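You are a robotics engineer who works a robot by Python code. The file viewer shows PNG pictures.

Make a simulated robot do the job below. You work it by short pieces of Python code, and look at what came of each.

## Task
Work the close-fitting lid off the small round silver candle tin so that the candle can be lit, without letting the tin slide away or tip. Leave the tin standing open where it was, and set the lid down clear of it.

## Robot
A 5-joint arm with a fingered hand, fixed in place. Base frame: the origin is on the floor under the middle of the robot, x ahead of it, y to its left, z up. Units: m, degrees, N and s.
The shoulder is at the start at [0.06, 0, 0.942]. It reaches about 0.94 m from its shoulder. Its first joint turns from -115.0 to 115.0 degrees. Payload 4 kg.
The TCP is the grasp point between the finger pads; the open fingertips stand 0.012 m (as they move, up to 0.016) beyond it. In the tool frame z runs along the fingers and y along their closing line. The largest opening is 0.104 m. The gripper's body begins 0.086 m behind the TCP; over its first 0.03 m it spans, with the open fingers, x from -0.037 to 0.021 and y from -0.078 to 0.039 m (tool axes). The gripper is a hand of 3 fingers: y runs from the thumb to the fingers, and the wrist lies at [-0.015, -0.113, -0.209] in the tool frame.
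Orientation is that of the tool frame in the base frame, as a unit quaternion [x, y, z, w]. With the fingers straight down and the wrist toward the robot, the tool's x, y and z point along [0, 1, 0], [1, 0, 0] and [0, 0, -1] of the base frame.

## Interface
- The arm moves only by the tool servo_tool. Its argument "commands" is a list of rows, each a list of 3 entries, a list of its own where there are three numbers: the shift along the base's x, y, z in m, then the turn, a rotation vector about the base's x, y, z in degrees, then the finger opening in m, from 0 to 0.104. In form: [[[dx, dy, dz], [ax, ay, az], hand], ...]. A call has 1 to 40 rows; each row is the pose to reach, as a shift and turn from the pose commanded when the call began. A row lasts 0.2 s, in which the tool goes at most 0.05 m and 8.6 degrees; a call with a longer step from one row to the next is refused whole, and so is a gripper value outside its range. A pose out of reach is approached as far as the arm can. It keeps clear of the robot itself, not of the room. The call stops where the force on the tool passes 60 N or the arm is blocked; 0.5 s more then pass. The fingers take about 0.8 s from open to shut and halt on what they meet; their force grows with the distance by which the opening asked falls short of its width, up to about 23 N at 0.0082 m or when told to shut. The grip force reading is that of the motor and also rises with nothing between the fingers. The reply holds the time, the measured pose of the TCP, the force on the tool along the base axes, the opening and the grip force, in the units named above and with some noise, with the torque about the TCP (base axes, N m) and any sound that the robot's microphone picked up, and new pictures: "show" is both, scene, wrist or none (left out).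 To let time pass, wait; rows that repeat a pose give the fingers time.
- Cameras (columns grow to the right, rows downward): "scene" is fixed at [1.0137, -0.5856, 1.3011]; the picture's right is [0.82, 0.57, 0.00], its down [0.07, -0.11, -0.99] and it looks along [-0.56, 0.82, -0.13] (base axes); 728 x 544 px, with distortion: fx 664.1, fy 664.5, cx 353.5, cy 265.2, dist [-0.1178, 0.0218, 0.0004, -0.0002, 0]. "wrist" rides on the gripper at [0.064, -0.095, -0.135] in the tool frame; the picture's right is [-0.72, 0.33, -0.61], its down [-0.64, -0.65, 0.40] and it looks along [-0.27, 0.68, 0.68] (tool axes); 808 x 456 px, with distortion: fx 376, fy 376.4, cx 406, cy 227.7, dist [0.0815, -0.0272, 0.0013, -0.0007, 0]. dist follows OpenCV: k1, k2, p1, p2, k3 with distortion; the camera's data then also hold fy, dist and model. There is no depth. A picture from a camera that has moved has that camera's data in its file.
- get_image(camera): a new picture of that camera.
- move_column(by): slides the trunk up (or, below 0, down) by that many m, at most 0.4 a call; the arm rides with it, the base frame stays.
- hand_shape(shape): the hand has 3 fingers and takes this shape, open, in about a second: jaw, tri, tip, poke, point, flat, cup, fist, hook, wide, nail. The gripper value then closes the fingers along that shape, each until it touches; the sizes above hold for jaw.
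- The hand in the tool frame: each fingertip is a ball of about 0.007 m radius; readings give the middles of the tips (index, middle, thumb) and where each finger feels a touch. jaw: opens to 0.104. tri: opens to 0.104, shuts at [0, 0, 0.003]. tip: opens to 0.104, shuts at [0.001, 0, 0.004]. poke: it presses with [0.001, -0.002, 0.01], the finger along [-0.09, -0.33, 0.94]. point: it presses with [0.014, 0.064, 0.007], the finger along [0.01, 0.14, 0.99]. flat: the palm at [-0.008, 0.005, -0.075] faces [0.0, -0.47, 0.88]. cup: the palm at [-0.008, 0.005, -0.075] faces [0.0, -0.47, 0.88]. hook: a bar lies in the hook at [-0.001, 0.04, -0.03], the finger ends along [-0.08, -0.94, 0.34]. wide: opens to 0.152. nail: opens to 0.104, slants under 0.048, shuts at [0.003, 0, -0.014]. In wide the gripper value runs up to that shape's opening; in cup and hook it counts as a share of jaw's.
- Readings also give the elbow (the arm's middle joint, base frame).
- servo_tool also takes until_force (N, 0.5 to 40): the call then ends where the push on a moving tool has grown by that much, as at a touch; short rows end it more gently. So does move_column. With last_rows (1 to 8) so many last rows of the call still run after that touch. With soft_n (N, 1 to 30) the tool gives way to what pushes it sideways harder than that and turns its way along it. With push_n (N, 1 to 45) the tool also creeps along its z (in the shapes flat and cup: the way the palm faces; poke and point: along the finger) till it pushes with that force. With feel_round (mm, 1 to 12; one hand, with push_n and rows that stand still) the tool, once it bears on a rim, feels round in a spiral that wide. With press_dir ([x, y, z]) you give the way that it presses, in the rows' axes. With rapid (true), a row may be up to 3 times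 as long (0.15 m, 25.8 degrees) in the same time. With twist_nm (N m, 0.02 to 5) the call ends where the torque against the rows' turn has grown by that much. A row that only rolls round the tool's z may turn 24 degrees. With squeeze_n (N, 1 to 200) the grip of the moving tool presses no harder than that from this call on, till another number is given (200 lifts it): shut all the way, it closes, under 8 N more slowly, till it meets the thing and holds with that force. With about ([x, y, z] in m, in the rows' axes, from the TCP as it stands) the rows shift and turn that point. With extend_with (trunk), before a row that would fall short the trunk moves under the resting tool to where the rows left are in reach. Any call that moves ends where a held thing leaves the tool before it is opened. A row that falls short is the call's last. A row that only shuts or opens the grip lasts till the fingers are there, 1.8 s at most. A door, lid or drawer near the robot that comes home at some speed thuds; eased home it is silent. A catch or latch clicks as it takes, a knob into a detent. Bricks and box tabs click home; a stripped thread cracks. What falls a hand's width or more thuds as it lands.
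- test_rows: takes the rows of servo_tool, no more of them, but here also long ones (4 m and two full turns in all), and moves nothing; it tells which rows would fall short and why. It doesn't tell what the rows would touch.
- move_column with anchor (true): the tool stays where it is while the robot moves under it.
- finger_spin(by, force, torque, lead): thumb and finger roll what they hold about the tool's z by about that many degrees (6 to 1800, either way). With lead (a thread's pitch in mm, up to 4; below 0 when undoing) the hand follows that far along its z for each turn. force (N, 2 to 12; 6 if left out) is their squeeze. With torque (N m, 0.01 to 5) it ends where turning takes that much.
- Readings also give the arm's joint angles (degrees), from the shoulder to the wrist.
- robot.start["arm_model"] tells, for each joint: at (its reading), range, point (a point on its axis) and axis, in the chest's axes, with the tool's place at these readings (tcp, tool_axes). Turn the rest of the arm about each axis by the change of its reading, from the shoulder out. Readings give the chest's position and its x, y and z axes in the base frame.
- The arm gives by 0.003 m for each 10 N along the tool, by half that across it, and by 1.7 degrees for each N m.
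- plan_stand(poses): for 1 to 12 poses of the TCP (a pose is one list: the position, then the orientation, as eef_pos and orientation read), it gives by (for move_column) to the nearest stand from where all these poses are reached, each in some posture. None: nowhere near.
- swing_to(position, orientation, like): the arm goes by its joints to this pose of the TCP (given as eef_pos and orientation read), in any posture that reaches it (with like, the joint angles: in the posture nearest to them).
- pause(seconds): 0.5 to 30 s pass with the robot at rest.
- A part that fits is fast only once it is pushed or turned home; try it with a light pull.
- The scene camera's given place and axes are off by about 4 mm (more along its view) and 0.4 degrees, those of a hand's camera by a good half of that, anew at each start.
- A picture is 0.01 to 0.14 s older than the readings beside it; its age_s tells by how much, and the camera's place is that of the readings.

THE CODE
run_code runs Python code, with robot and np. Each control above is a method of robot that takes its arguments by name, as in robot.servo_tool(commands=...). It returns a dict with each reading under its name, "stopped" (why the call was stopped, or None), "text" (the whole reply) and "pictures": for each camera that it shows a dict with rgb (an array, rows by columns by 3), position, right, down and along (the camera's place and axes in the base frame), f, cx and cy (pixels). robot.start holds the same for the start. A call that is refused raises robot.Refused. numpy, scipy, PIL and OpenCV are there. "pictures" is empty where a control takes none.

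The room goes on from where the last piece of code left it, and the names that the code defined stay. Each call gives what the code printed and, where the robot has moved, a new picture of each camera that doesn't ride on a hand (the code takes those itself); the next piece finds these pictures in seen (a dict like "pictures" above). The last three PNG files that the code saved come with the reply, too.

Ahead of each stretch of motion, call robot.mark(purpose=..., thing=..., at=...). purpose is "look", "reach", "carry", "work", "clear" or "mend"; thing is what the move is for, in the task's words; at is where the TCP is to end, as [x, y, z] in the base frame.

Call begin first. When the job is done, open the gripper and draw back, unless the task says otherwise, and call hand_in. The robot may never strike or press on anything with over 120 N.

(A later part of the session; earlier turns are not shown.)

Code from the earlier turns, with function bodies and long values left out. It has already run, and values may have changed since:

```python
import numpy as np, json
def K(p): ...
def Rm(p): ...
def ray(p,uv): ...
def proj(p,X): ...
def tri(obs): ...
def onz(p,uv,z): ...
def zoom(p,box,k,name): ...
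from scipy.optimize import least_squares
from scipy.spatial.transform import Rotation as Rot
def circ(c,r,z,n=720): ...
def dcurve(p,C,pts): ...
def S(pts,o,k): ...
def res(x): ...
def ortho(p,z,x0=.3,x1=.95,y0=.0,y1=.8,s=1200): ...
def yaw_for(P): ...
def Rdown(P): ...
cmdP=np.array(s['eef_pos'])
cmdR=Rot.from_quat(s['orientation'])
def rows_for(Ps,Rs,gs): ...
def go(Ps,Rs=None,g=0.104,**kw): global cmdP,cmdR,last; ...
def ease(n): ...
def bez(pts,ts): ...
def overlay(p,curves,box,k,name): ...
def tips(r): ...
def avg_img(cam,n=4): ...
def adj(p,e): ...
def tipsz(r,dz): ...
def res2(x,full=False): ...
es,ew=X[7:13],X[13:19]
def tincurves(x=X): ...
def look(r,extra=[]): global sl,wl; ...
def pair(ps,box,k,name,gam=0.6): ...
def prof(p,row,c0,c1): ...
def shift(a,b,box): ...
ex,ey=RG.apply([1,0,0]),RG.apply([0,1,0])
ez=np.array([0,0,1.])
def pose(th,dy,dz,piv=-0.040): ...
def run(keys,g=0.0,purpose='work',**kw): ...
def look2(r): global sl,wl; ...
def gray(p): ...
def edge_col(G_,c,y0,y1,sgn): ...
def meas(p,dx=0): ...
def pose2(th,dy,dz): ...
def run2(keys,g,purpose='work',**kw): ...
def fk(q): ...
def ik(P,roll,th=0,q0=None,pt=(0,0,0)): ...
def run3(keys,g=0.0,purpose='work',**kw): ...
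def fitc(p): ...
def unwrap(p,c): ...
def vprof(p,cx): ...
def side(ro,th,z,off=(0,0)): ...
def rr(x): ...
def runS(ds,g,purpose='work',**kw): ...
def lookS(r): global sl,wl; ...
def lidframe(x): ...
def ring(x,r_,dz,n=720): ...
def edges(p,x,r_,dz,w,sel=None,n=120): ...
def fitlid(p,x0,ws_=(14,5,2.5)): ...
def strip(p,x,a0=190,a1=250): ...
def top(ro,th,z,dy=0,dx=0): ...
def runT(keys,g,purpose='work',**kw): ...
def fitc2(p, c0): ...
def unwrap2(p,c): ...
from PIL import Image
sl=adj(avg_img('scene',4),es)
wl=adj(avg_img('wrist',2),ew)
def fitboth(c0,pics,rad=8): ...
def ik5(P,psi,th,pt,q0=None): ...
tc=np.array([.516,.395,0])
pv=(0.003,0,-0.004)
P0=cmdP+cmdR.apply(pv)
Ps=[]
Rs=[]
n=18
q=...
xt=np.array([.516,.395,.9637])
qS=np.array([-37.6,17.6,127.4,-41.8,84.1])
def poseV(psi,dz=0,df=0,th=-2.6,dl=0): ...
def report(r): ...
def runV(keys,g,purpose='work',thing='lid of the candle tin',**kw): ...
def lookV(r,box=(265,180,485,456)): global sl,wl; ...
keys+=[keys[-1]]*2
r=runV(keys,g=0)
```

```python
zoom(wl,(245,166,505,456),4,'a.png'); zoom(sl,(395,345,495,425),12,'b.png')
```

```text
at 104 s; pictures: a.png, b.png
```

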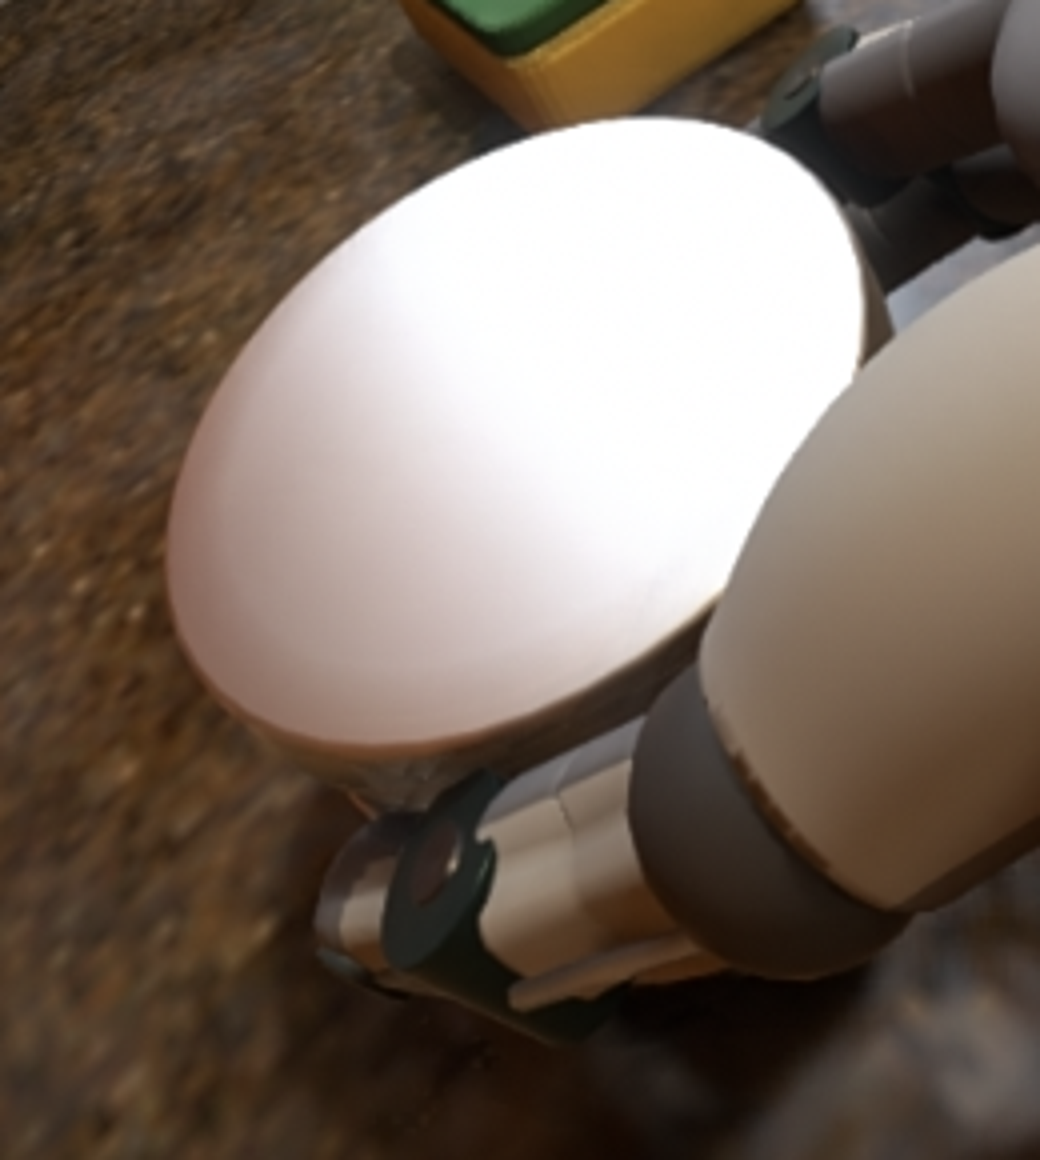

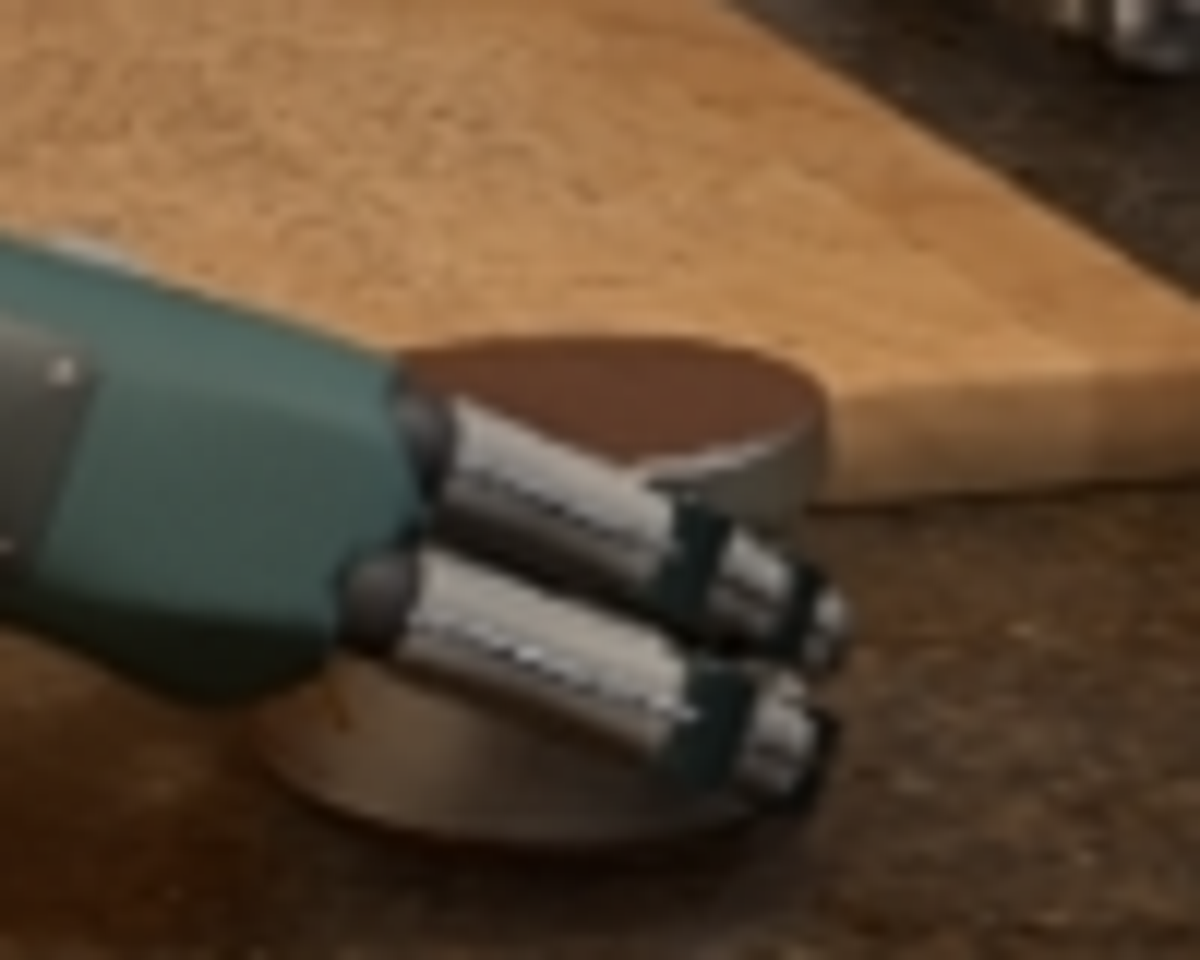

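```python
pw=np.array([(168,550),(185,460),(240,350),(330,252),(430,182),(540,132),(640,118),(740,130),(815,180),(857,260),(862,330),(690,620),(570,688),(450,738),(350,745),(250,715),(185,640)])/4+[245,166]-.5
ps_=np.array([(420,350),(500,338),(600,335),(700,345),(780,368),(822,398),(790,435),(720,462),(650,474)])/12+[395,345]-.5
def fit2(pw,ps_,x0):
    sc_=np.array([1e-3]*3+[1e-2]*2)
    o=least_squares(lambda d:np.r_[dcurve(wl,ring(x0+d*sc_,.0398,0),pw),dcurve(sl,ring(x0+d*sc_,.0398,0),ps_)*2],np.zeros(5),loss='soft_l1',f_scale=.7)
    return x0+o.x*sc_,np.median(abs(o.fun))
xl,e_=fit2(pw,ps_,np.array([.515,.396,.970,0,0])); print(xl,e_)
C=ring(xl,.0398,0); print(C[C[:,2].argmax()],C[C[:,2].argmin()])
overlay(wl,[C[::4]],(245,166,505,456),4,'a.png'); overlay(sl,[C[::4]],(395,345,495,425),12,'b.png')
```

```text
[ 0.5173  0.3946  0.9701  0.0204 -0.1101] 1.1439633497327932
[0.5562 0.4018 0.9746] [0.4784 0.3874 0.9657]
at 104 s; pictures: a.png, b.png
```

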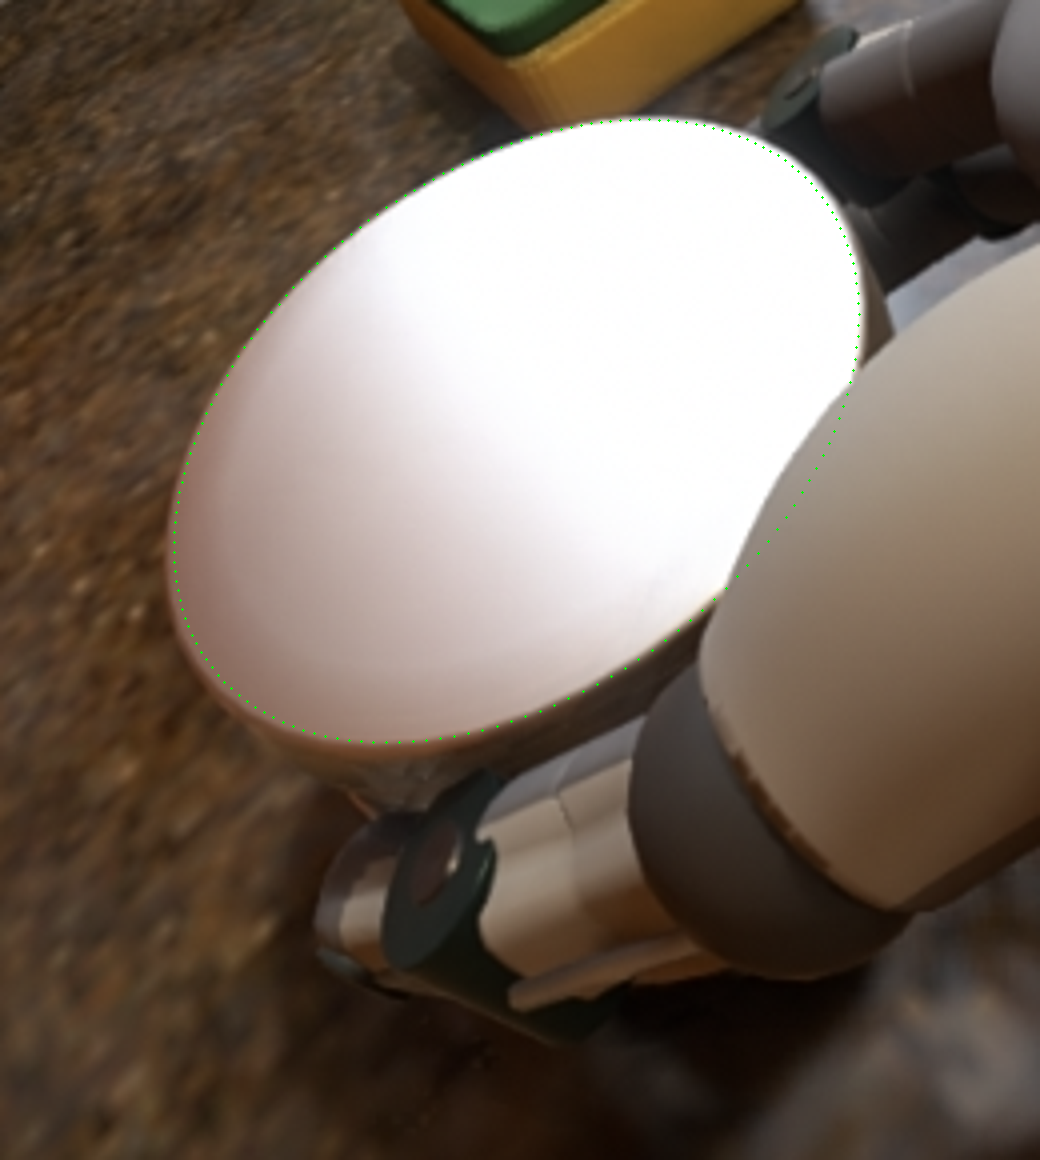

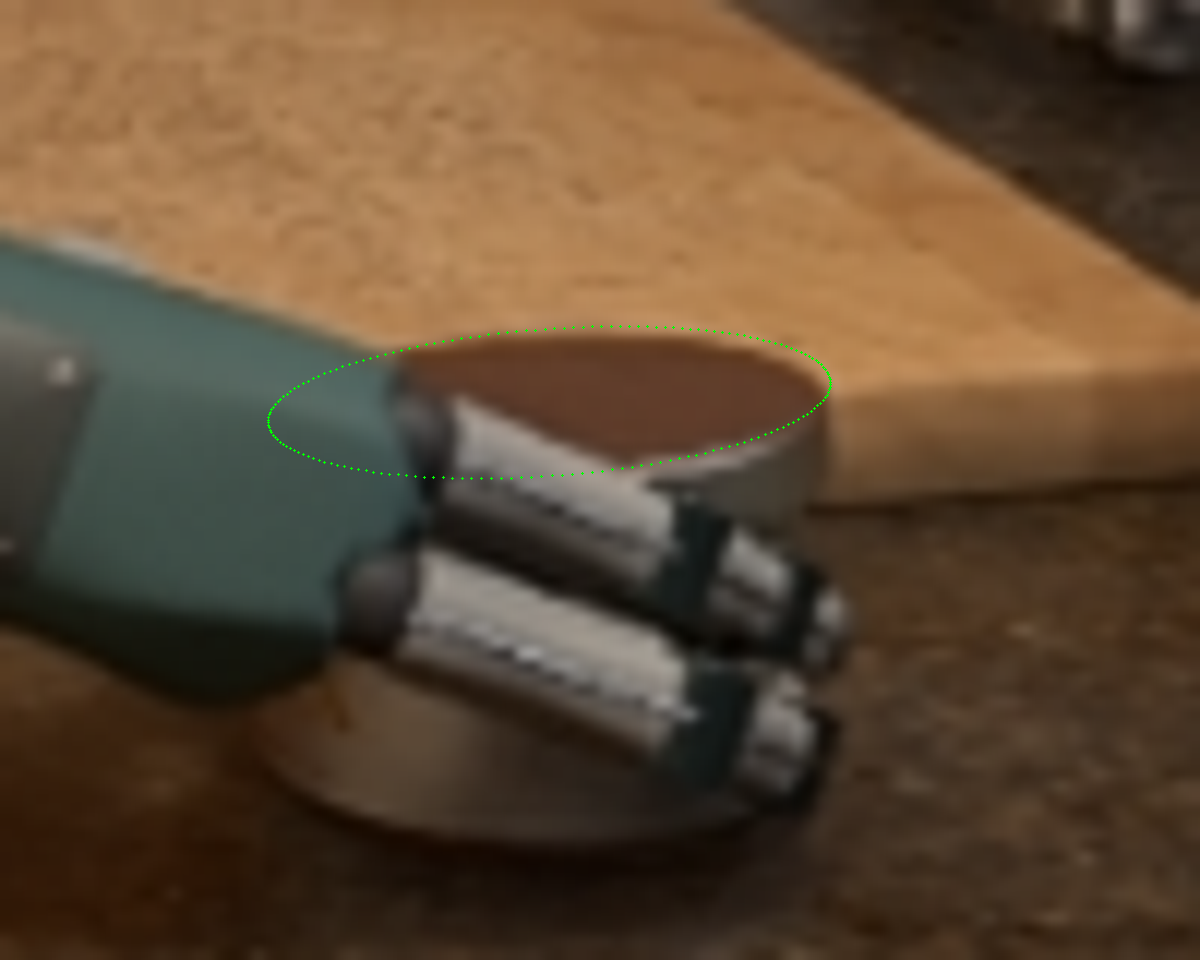

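```python
keys=[(65,-.0012,-.001),(66,-.0002,-.001),(66,0,-.001),(66,.0005,-.001)]
pr=[poseV(*k) for k in keys]; Ps=[a for a,b in pr]; Rs=[b for a,b in pr]; gs=[0,.080,.092,.1]
robot.mark(purpose='clear',thing='candle tin',at=Ps[-1].tolist())
r=go(Ps,Rs,g=gs); report(r)
P0=cmdP+cmdR.apply(pv); q=ik5(P0,66,-2.6,pv,qS)[0]; ro0=q[4]
P1=np.array([.517,.395,.9752])+0.004*ex   # pivot point; the tips are 8 mm lower
Ps=[];Rs=[]; n=17
for s in ease(n):
    P=np.r_[P0[:2]+(P1[:2]-P0[:2])*s, P0[2]+(P1[2]-P0[2])*(1-(1-s)**2)]
    q,p,R,c=ik(P,ro0*(1-s),-2.6+7*s,q0=q[:4],pt=pv); Ps.append(p);Rs.append(R)
print(max(np.degrees((b*a.inv()).magnitude()) for a,b in zip([cmdR]+Rs[:-1],Rs)))
robot.mark(purpose='reach',thing='lid of the candle tin',at=Ps[-1].tolist())
r=go(Ps,Rs,g=.1); print(tips(r))
wl=adj(avg_img('wrist',3),ew);sl=adj(avg_img('scene',4),es)
overlay(wl,[C[::8],tips(r)],(245,176,485,456),4,'a.png'); overlay(sl,[C[::8],tips(r)],(395,345,495,425),12,'b.png')
```

```text
t: 105.9
eef_pos: [0.5162, 0.397, 0.9453]
orientation: [0.667, 0.508, 0.416, -0.352]
force: [-0.6, -0.5, 0.0]
moment: [0.04, 0.02, 0.01]
finger_gap: 0.0973
gripper_force: 0.1
shape: wide
fingertips: [[0.0062, 0.0568, 0.003], [-0.0114, 0.0573, 0.0042], [0.0002, -0.0577, 0.0019]]
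joint angles: [-37.5, 13.9, 0.0, 124.7, 0.0, -27.9, 77.2]
elbow: [0.1522, 0.07, 1.2625]
joints allow a turn about the tool's z of: [0.0, 0.0]
trunk travel left (down, up): [-0.455, 0.535]
chest position: [-0.0001, -0.0002, 0.9404]
chest axes: [[1.0, 0.0, 0.0], [0.0, 1.0, -0.0002], [0.0, 0.0002, 1.0]]
psi 66.0 th -2.7  F(f,l,z) -0.62 0.48 0.00  M(f,l,z) 0.028 -0.035 0.010
tips [[0.5728, 0.3887, 0.9471], [0.5711, 0.3828, 0.9305], [0.4606, 0.4124, 0.9474]]
7.301880825107954
t: 109.6
eef_pos: [0.5165, 0.3967, 0.9718]
orientation: [0.427, 0.903, 0.036, 0.017]
force: [-0.3, -0.7, 0.1]
moment: [-0.01, -0.01, -0.01]
finger_gap: 0.0972
gripper_force: 0.0
shape: wide
fingertips: [[0.0062, 0.0568, 0.003], [-0.0114, 0.0573, 0.0042], [0.0002, -0.0577, 0.0019]]
joint angles: [-39.6, 15.8, 0.0, 94.1, 0.0, 28.5, 0.2]
elbow: [0.1601, 0.0822, 1.26]
joints allow a turn about the tool's z of: [0.0, 0.0]
trunk travel left (down, up): [-0.455, 0.535]
chest position: [-0.0001, -0.0002, 0.9404]
chest axes: [[1.0, 0.0, 0.0], [0.0, 1.0, -0.0001], [0.0, 0.0001, 1.0]]
[[0.5565 0.4376 0.9733]
 [0.5681 0.4243 0.9722]
 [0.472  0.3605 0.9653]]
at 110 s; pictures: scene, a.png, b.png
```

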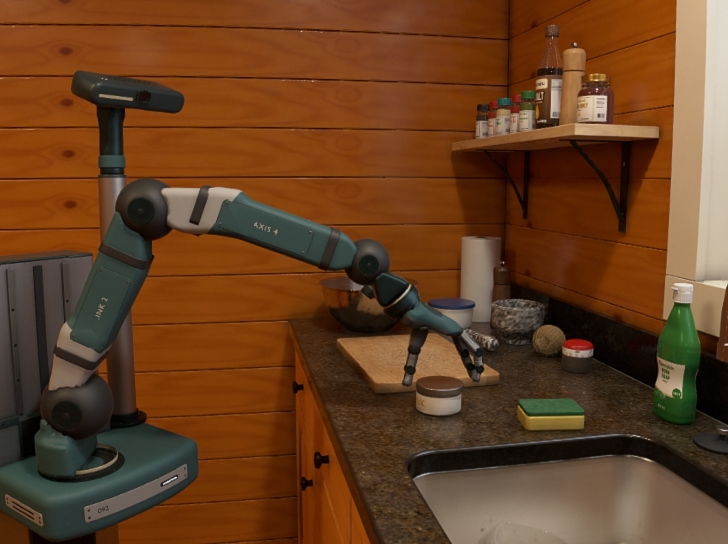

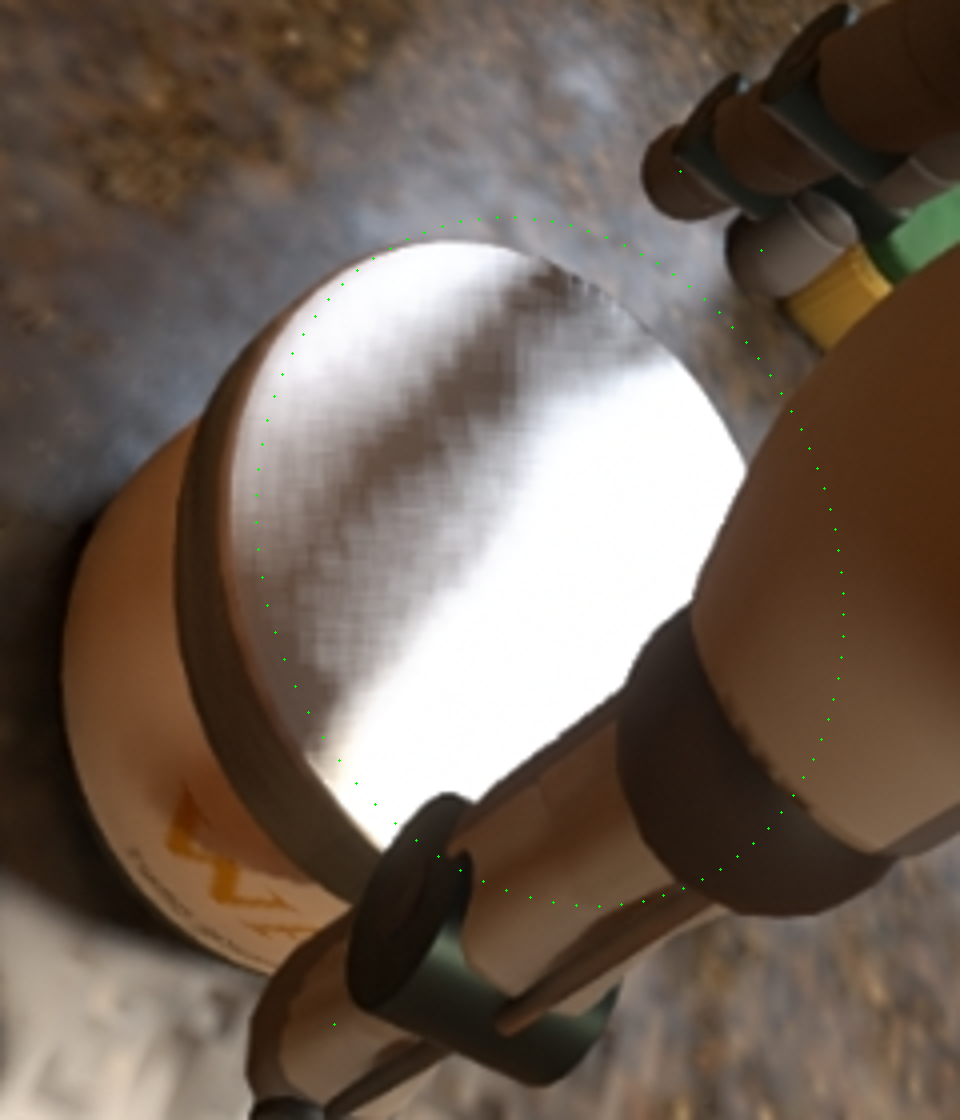

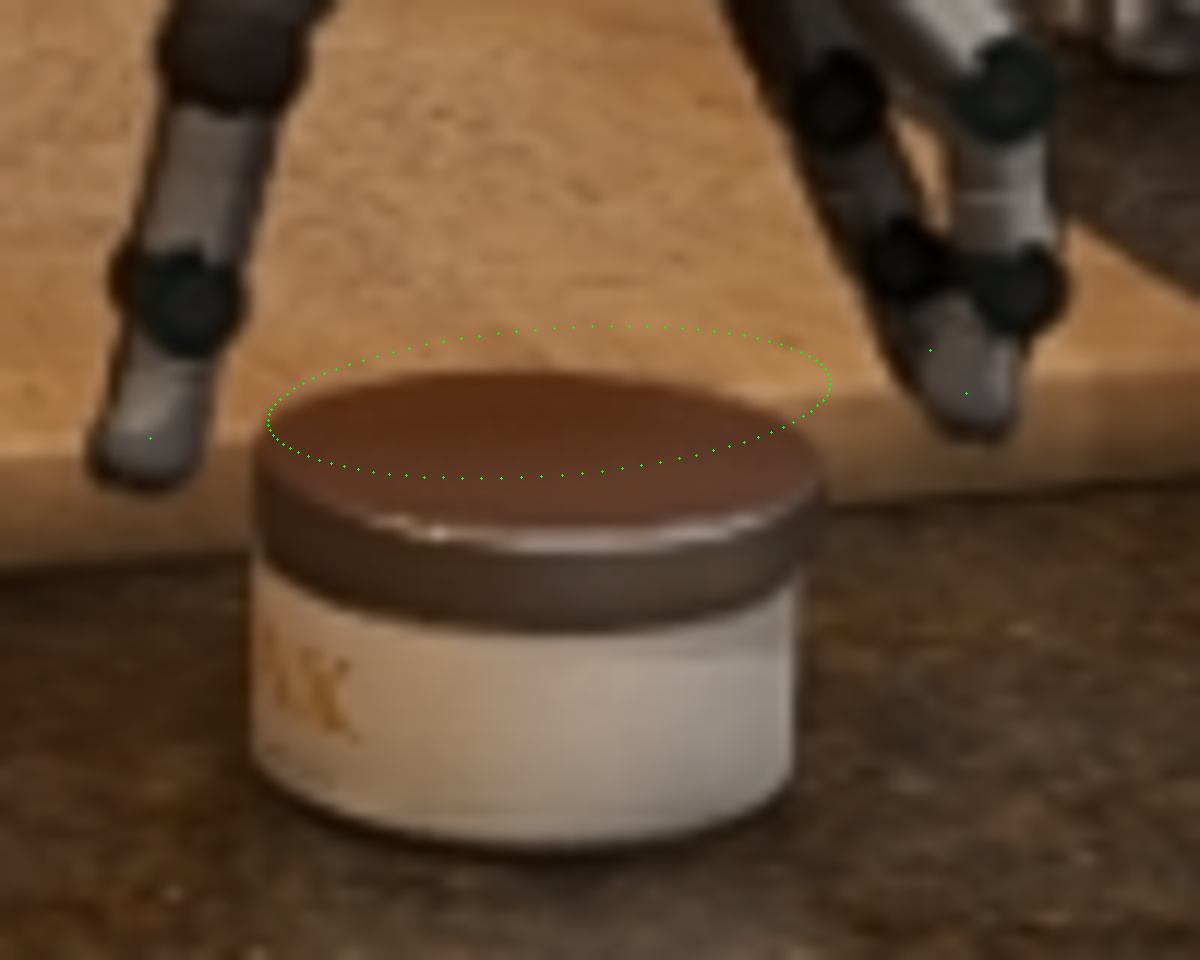

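```python
print(fitboth((.516,.395),[wl],8))
tc=np.array([.5160,.3950,0])
keys=[(0,3,.9660),(0,1.2,.9620),(0,0,.9598),(0,0,.9595),(0,0,.9595),(0,0,.9595)]
r=runT(keys,g=[.095,.09,.086,.082,0,0],purpose='reach',squeeze_n=7)
```

```text
(np.float64(-0.9245326728034272), 0.515, 0.393)
t: 112.6
eef_pos: [0.5139, 0.3971, 0.9632]
orientation: [0.426, 0.905, 0.003, 0.0]
force: [-0.3, 0.4, -0.8]
mean force: [-0.08, -0.21, 0.02]
moment: [0.01, 0.0, 0.0]
finger_gap: 0.0809
gripper_force: 6.6
shape: wide
fingertips: [[0.005, 0.0457, 0.0053], [-0.0103, 0.0476, 0.0041], [0.0004, -0.0459, 0.0028]]
touch: [[0.0051, 0.0406, 0.0054], [-0.0091, 0.0411, 0.0034], [0.0007, -0.0411, 0.0036]]
joint angles: [-39.6, 18.1, 0.0, 90.8, 0.0, 33.8, 0.1]
elbow: [0.1677, 0.0885, 1.2535]
joints allow a turn about the tool's z of: [0.0, 0.0]
trunk travel left (down, up): [-0.455, 0.535]
chest position: [0.0, -0.0002, 0.9404]
chest axes: [[1.0, 0.0, -0.0001], [0.0, 1.0, -0.0002], [0.0001, 0.0002, 1.0]]
tips y,x,z [(0.0455, 0.0076, 0.9582), (0.0473, -0.0077, 0.9593), (-0.0461, 0.0037, 0.9602)]
at 113 s; pictures: scene
```

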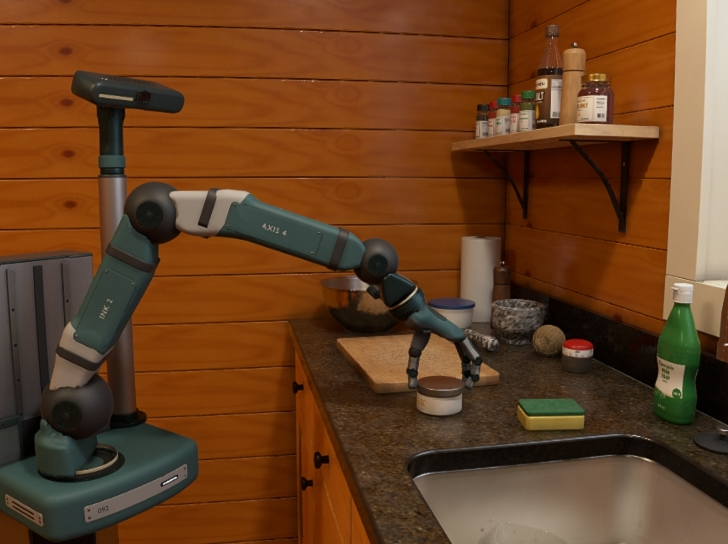

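```python
keys=[(0,0,.9595+.015*s) for s in (.12,.35,.65,1)]
r=runT(keys,g=0,purpose='carry')
wl=adj(avg_img('wrist',2),ew);sl=adj(avg_img('scene',3),es)
zoom(wl,(245,176,485,456),4,'a.png'); zoom(sl,(395,335,495,425),12,'b.png')
```

```text
t: 113.9
eef_pos: [0.5153, 0.3959, 0.9796]
orientation: [0.426, 0.905, 0.003, 0.0]
force: [0.5, 0.8, -0.2]
moment: [-0.01, 0.03, 0.02]
finger_gap: 0.079
gripper_force: 6.9
shape: wide
fingertips: [[0.0055, 0.0459, 0.0047], [-0.0103, 0.0476, 0.0041], [0.0004, -0.0459, 0.0028]]
touch: [[0.0047, 0.0414, 0.0038], [-0.009, 0.0409, 0.0042], [0.0007, -0.0416, 0.0024]]
joint angles: [-39.6, 17.6, 0.0, 89.0, 0.0, 36.1, 0.1]
elbow: [0.1668, 0.0881, 1.2562]
joints allow a turn about the tool's z of: [0.0, 0.0]
trunk travel left (down, up): [-0.455, 0.535]
chest position: [-0.0001, -0.0001, 0.9404]
chest axes: [[1.0, 0.0, 0.0], [0.0, 1.0, -0.0002], [0.0, 0.0002, 1.0]]
tips y,x,z [(0.046, 0.0063, 0.9752), (0.0476, -0.0095, 0.9757), (-0.0458, 0.0019, 0.9766)]
at 114 s; pictures: scene, a.png, b.png
```

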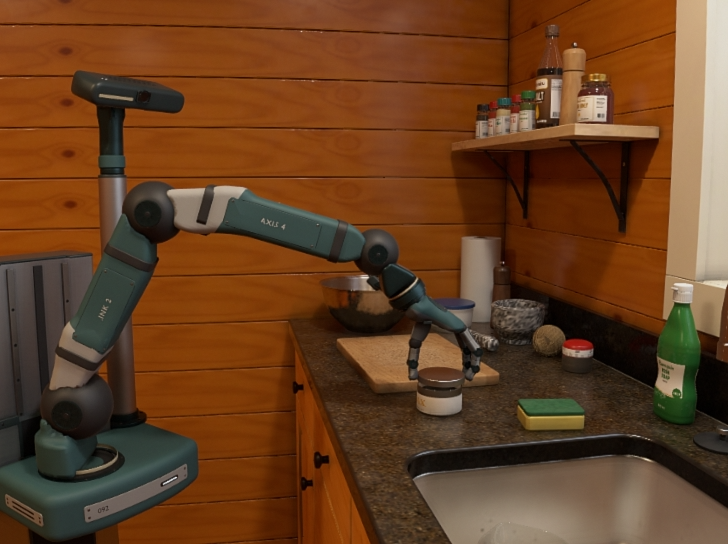

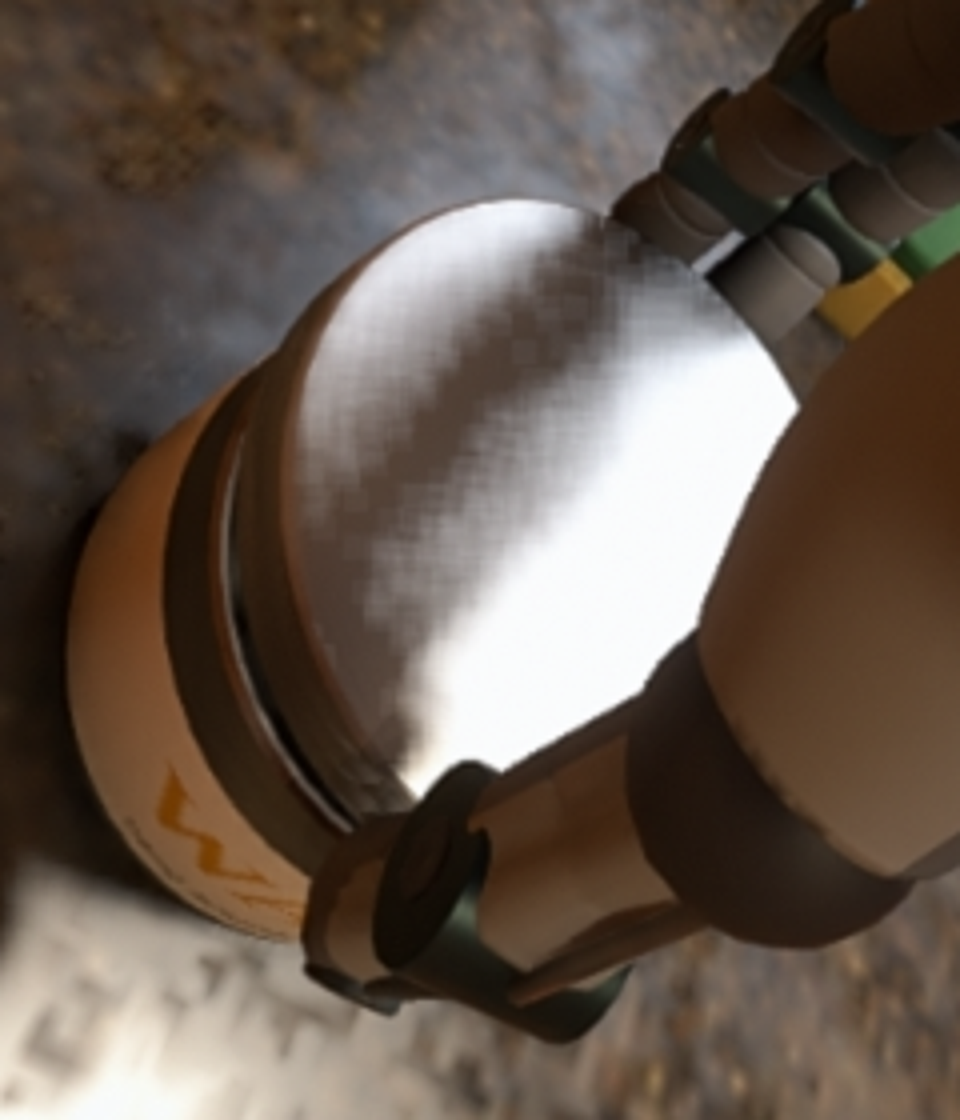

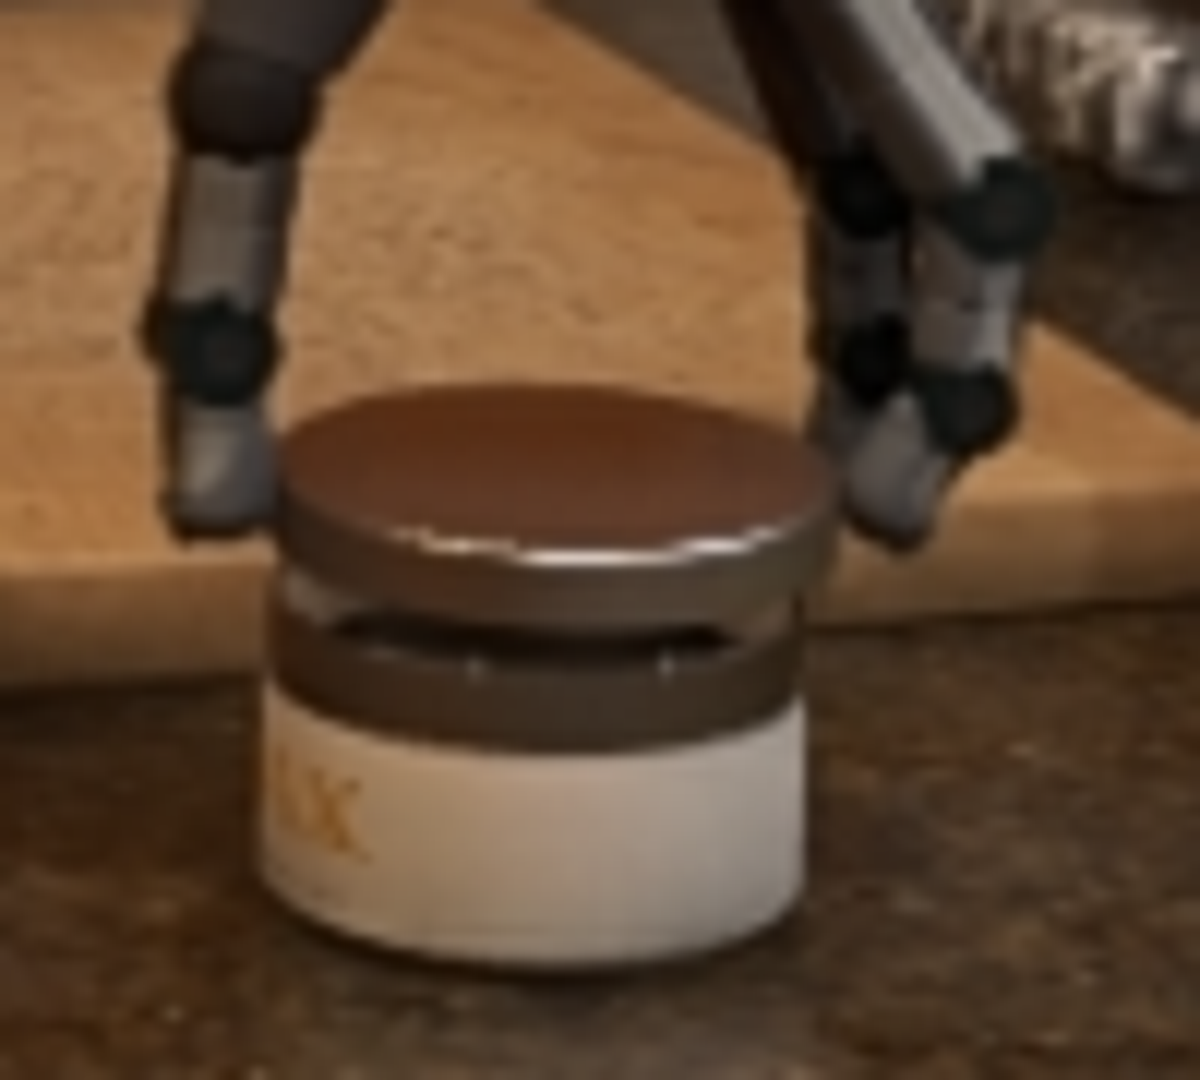

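```python
A_=np.array([.516,.395,.9745]); D_=np.array([.510,.262,.9330])
ctrl=np.array([A_,A_+[0,-.01,.028],D_+[0,0,.085],D_])
Ps=[];Rs=[]
for s in ease(10):
    P=(1-s)**3*ctrl[0]+3*(1-s)**2*s*ctrl[1]+3*(1-s)*s*s*ctrl[2]+s**3*ctrl[3]
    q,p,R,c=ik(P,0,0,q0=np.array([-35,20,90,33.]),pt=(-0.0012,0,0.0036)); Ps.append(p);Rs.append(R); print(P)
robot.mark(purpose='carry',thing='lid of the candle tin',at=(Ps[-1]-.007*ez).tolist())
r=go(Ps,Rs,g=0)
tc=np.array([.510,.262,0])
r=runT([(0,0,z) for z in (.9305,.9285,.927,.9258)],g=0,purpose='carry',until_force=2)
wl=adj(avg_img('wrist',2),ew);sl=adj(avg_img('scene',3),es)
zoom(wl,(205,136,525,456),3,'a.png'); zoom(sl,(355,345,495,455),8,'b.png')
```

```text
[0.516  0.3939 0.9768]
[0.5158 0.3885 0.9827]
[0.5153 0.3751 0.99  ]
[0.5143 0.3527 0.9956]
[0.513  0.3248 0.9961]
[0.5117 0.2974 0.9892]
[0.5107 0.2768 0.9749]
[0.5102 0.2657 0.9564]
[0.51   0.2623 0.9399]
[0.51  0.262 0.933]
t: 116.3
eef_pos: [0.5094, 0.2636, 0.9384]
orientation: [0.509, 0.861, 0.004, 0.002]
force: [-0.1, -1.2, 0.6]
moment: [0.02, -0.03, 0.03]
finger_gap: 0.0793
gripper_force: 7.1
shape: wide
fingertips: [[0.0049, 0.0453, 0.0041], [-0.0103, 0.0476, 0.0041], [0.0004, -0.0459, 0.0028]]
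touch: [[0.0049, 0.0413, 0.0043], [-0.0088, 0.0403, 0.0039], [0.0011, -0.0413, 0.0028]]
joint angles: [-28.7, 6.1, 0.0, 111.0, 0.0, 25.5, 0.1]
elbow: [0.123, 0.0345, 1.2743]
joints allow a turn about the tool's z of: [0.0, 0.0]
trunk travel left (down, up): [-0.455, 0.535]
chest position: [0.0, -0.0001, 0.9404]
chest axes: [[1.0, 0.0, -0.0001], [0.0, 1.0, -0.0002], [0.0001, 0.0002, 1.0]]
t: 117.3
eef_pos: [0.5097, 0.2649, 0.9315]
orientation: [0.509, 0.861, 0.004, 0.002]
force: [0.3, -0.3, -0.2]
moment: [0.0, 0.03, -0.03]
finger_gap: 0.0793
gripper_force: 6.6
shape: wide
fingertips: [[0.0049, 0.0453, 0.0041], [-0.0103, 0.0476, 0.0041], [0.0004, -0.0459, 0.0028]]
touch: [[0.0047, 0.0415, 0.0044], [-0.0093, 0.0403, 0.0043], [0.0015, -0.0413, 0.0028]]
joint angles: [-28.8, 6.6, 0.0, 111.7, 0.0, 24.3, 0.1]
elbow: [0.1285, 0.0393, 1.2745]
joints allow a turn about the tool's z of: [0.0, 0.0]
trunk travel left (down, up): [-0.455, 0.535]
chest position: [0.0, -0.0001, 0.9404]
chest axes: [[1.0, 0.0, -0.0001], [0.0, 1.0, -0.0002], [0.0001, 0.0002, 1.0]]
tips y,x,z [(0.0471, -0.0016, 0.9278), (0.0464, -0.017, 0.9278), (-0.0433, 0.0117, 0.9283)]
at 117 s; pictures: scene, a.png, b.png
```

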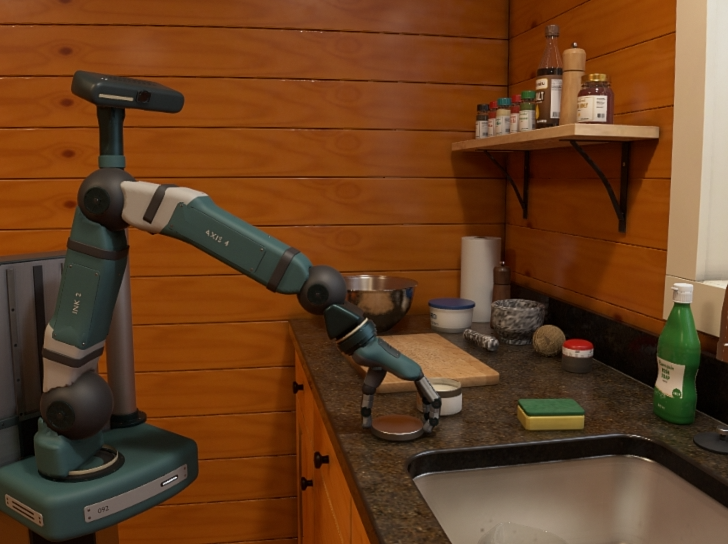

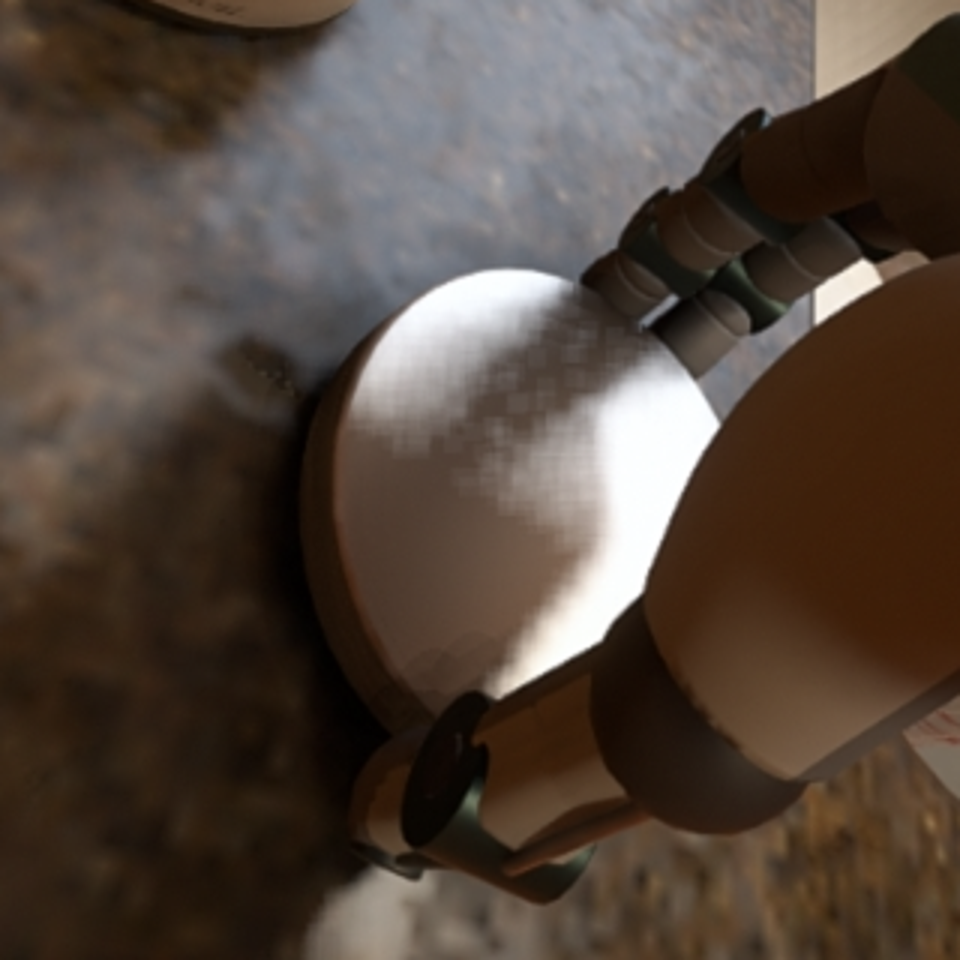

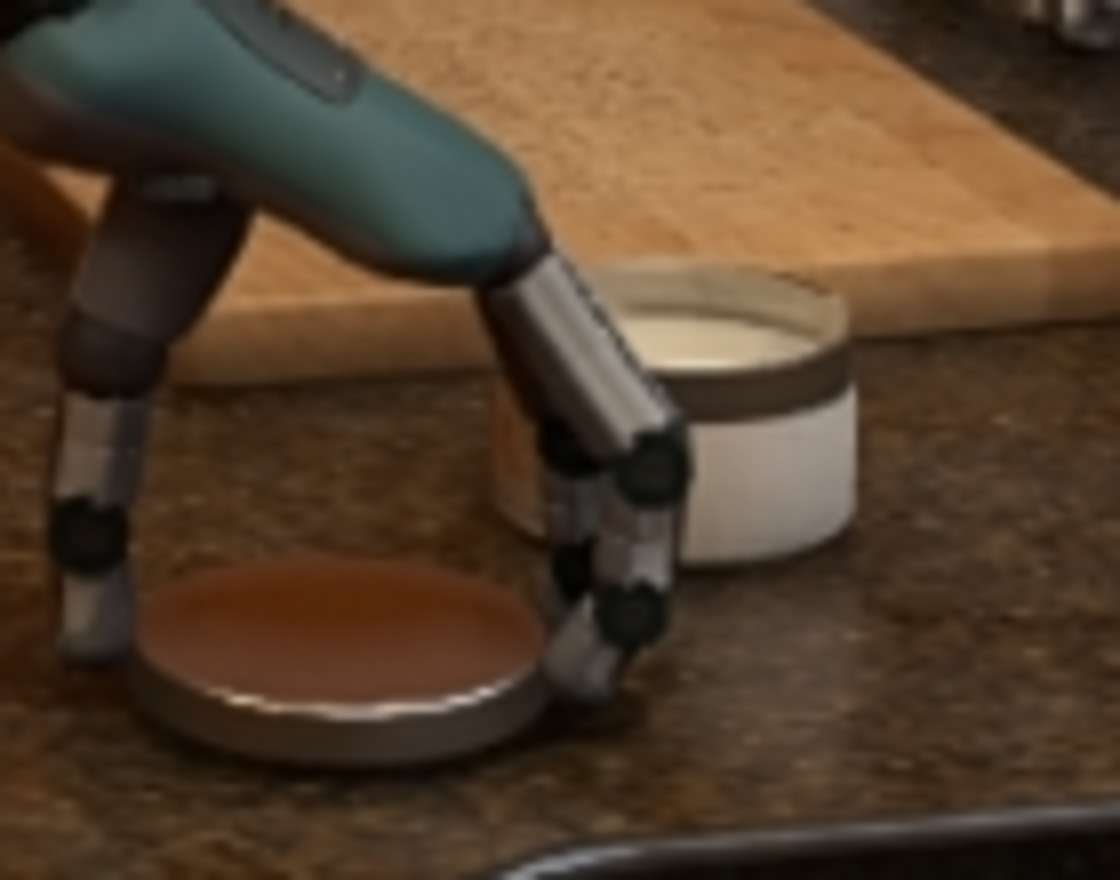

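```python
r=runT([(0,0,.9245),(0,0,.9238)],g=0,purpose='carry',until_force=2)
z0=float(cmdP[2]-0.0036)
keys=[(0,0,z0),(0,0,z0+.001),(0,0,z0+.006),(0,0,.948),(0,0,.975,-.003),(0,0,1.01,-.012),(0,0,1.045,-.026),(0,0,1.07,-.04),(0,0,1.08,-.046)]
r=runT(keys,g=[.088,.096,.1,.1,.1,.1,.1,.1,.1],purpose='clear',squeeze_n=200)
wl=adj(avg_img('wrist',2),ew);sl=adj(avg_img('scene',3),es)
Image.fromarray(wl['rgb']).resize((1616,912),Image.LANCZOS).save('a.png'); overlay(sl,tincurves()[2:],(345,345,505,455),8,'b.png')
s0=robot.start['pictures']['scene']['rgb']
Image.fromarray(np.vstack([s0[270:480,290:728],sl['rgb'][270:480,290:728]])).resize((438*3,420*3),Image.LANCZOS).save('c.png')
```

```text
t: 118.0
eef_pos: [0.5095, 0.2636, 0.9291]
orientation: [0.509, 0.861, 0.004, 0.002]
force: [0.3, -0.2, -0.7]
moment: [0.03, -0.01, 0.05]
finger_gap: 0.0793
gripper_force: 6.8
shape: wide
fingertips: [[0.0049, 0.0453, 0.0041], [-0.0103, 0.0476, 0.0041], [0.0004, -0.0459, 0.0028]]
touch: [[0.0052, 0.0414, 0.0039], [-0.0093, 0.0408, 0.0038], [0.0012, -0.0411, 0.0026]]
joint angles: [-28.7, 6.7, 0.0, 111.8, 0.0, 24.1, 0.0]
elbow: [0.1285, 0.0393, 1.2745]
joints allow a turn about the tool's z of: [0.0, 0.0]
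trunk travel left (down, up): [-0.455, 0.535]
chest position: [-0.0001, -0.0002, 0.9404]
chest axes: [[1.0, 0.0, 0.0], [0.0, 1.0, -0.0001], [0.0, 0.0001, 1.0]]
tips y,x,z [(0.0461, -0.0025, 0.9254), (0.0454, -0.0178, 0.9254), (-0.0443, 0.0109, 0.9259)]
t: 120.9
eef_pos: [0.4749, 0.2343, 1.0849]
orientation: [0.517, 0.856, 0.001, 0.001]
force: [-0.3, -1.0, 0.3]
moment: [-0.02, -0.02, 0.0]
finger_gap: 0.0951
gripper_force: 0.1
shape: wide
fingertips: [[0.0059, 0.0566, 0.0022], [-0.0108, 0.0568, 0.0027], [-0.0002, -0.0578, 0.0024]]
joint angles: [-27.6, -5.6, 0.0, 100.0, 0.0, 48.3, -0.1]
elbow: [0.0635, 0.0011, 1.2832]
joints allow a turn about the tool's z of: [0.0, 0.0]
trunk travel left (down, up): [-0.455, 0.535]
chest position: [-0.0001, -0.0002, 0.9404]
chest axes: [[1.0, 0.0, 0.0], [0.0, 1.0, -0.0001], [0.0, 0.0001, 1.0]]
tips y,x,z [(0.0119, -0.0049, 1.0829), (0.0085, -0.0213, 1.0824), (-0.1012, 0.0135, 1.0823)]
at 121 s; pictures: scene, a.png, b.png, c.png
```

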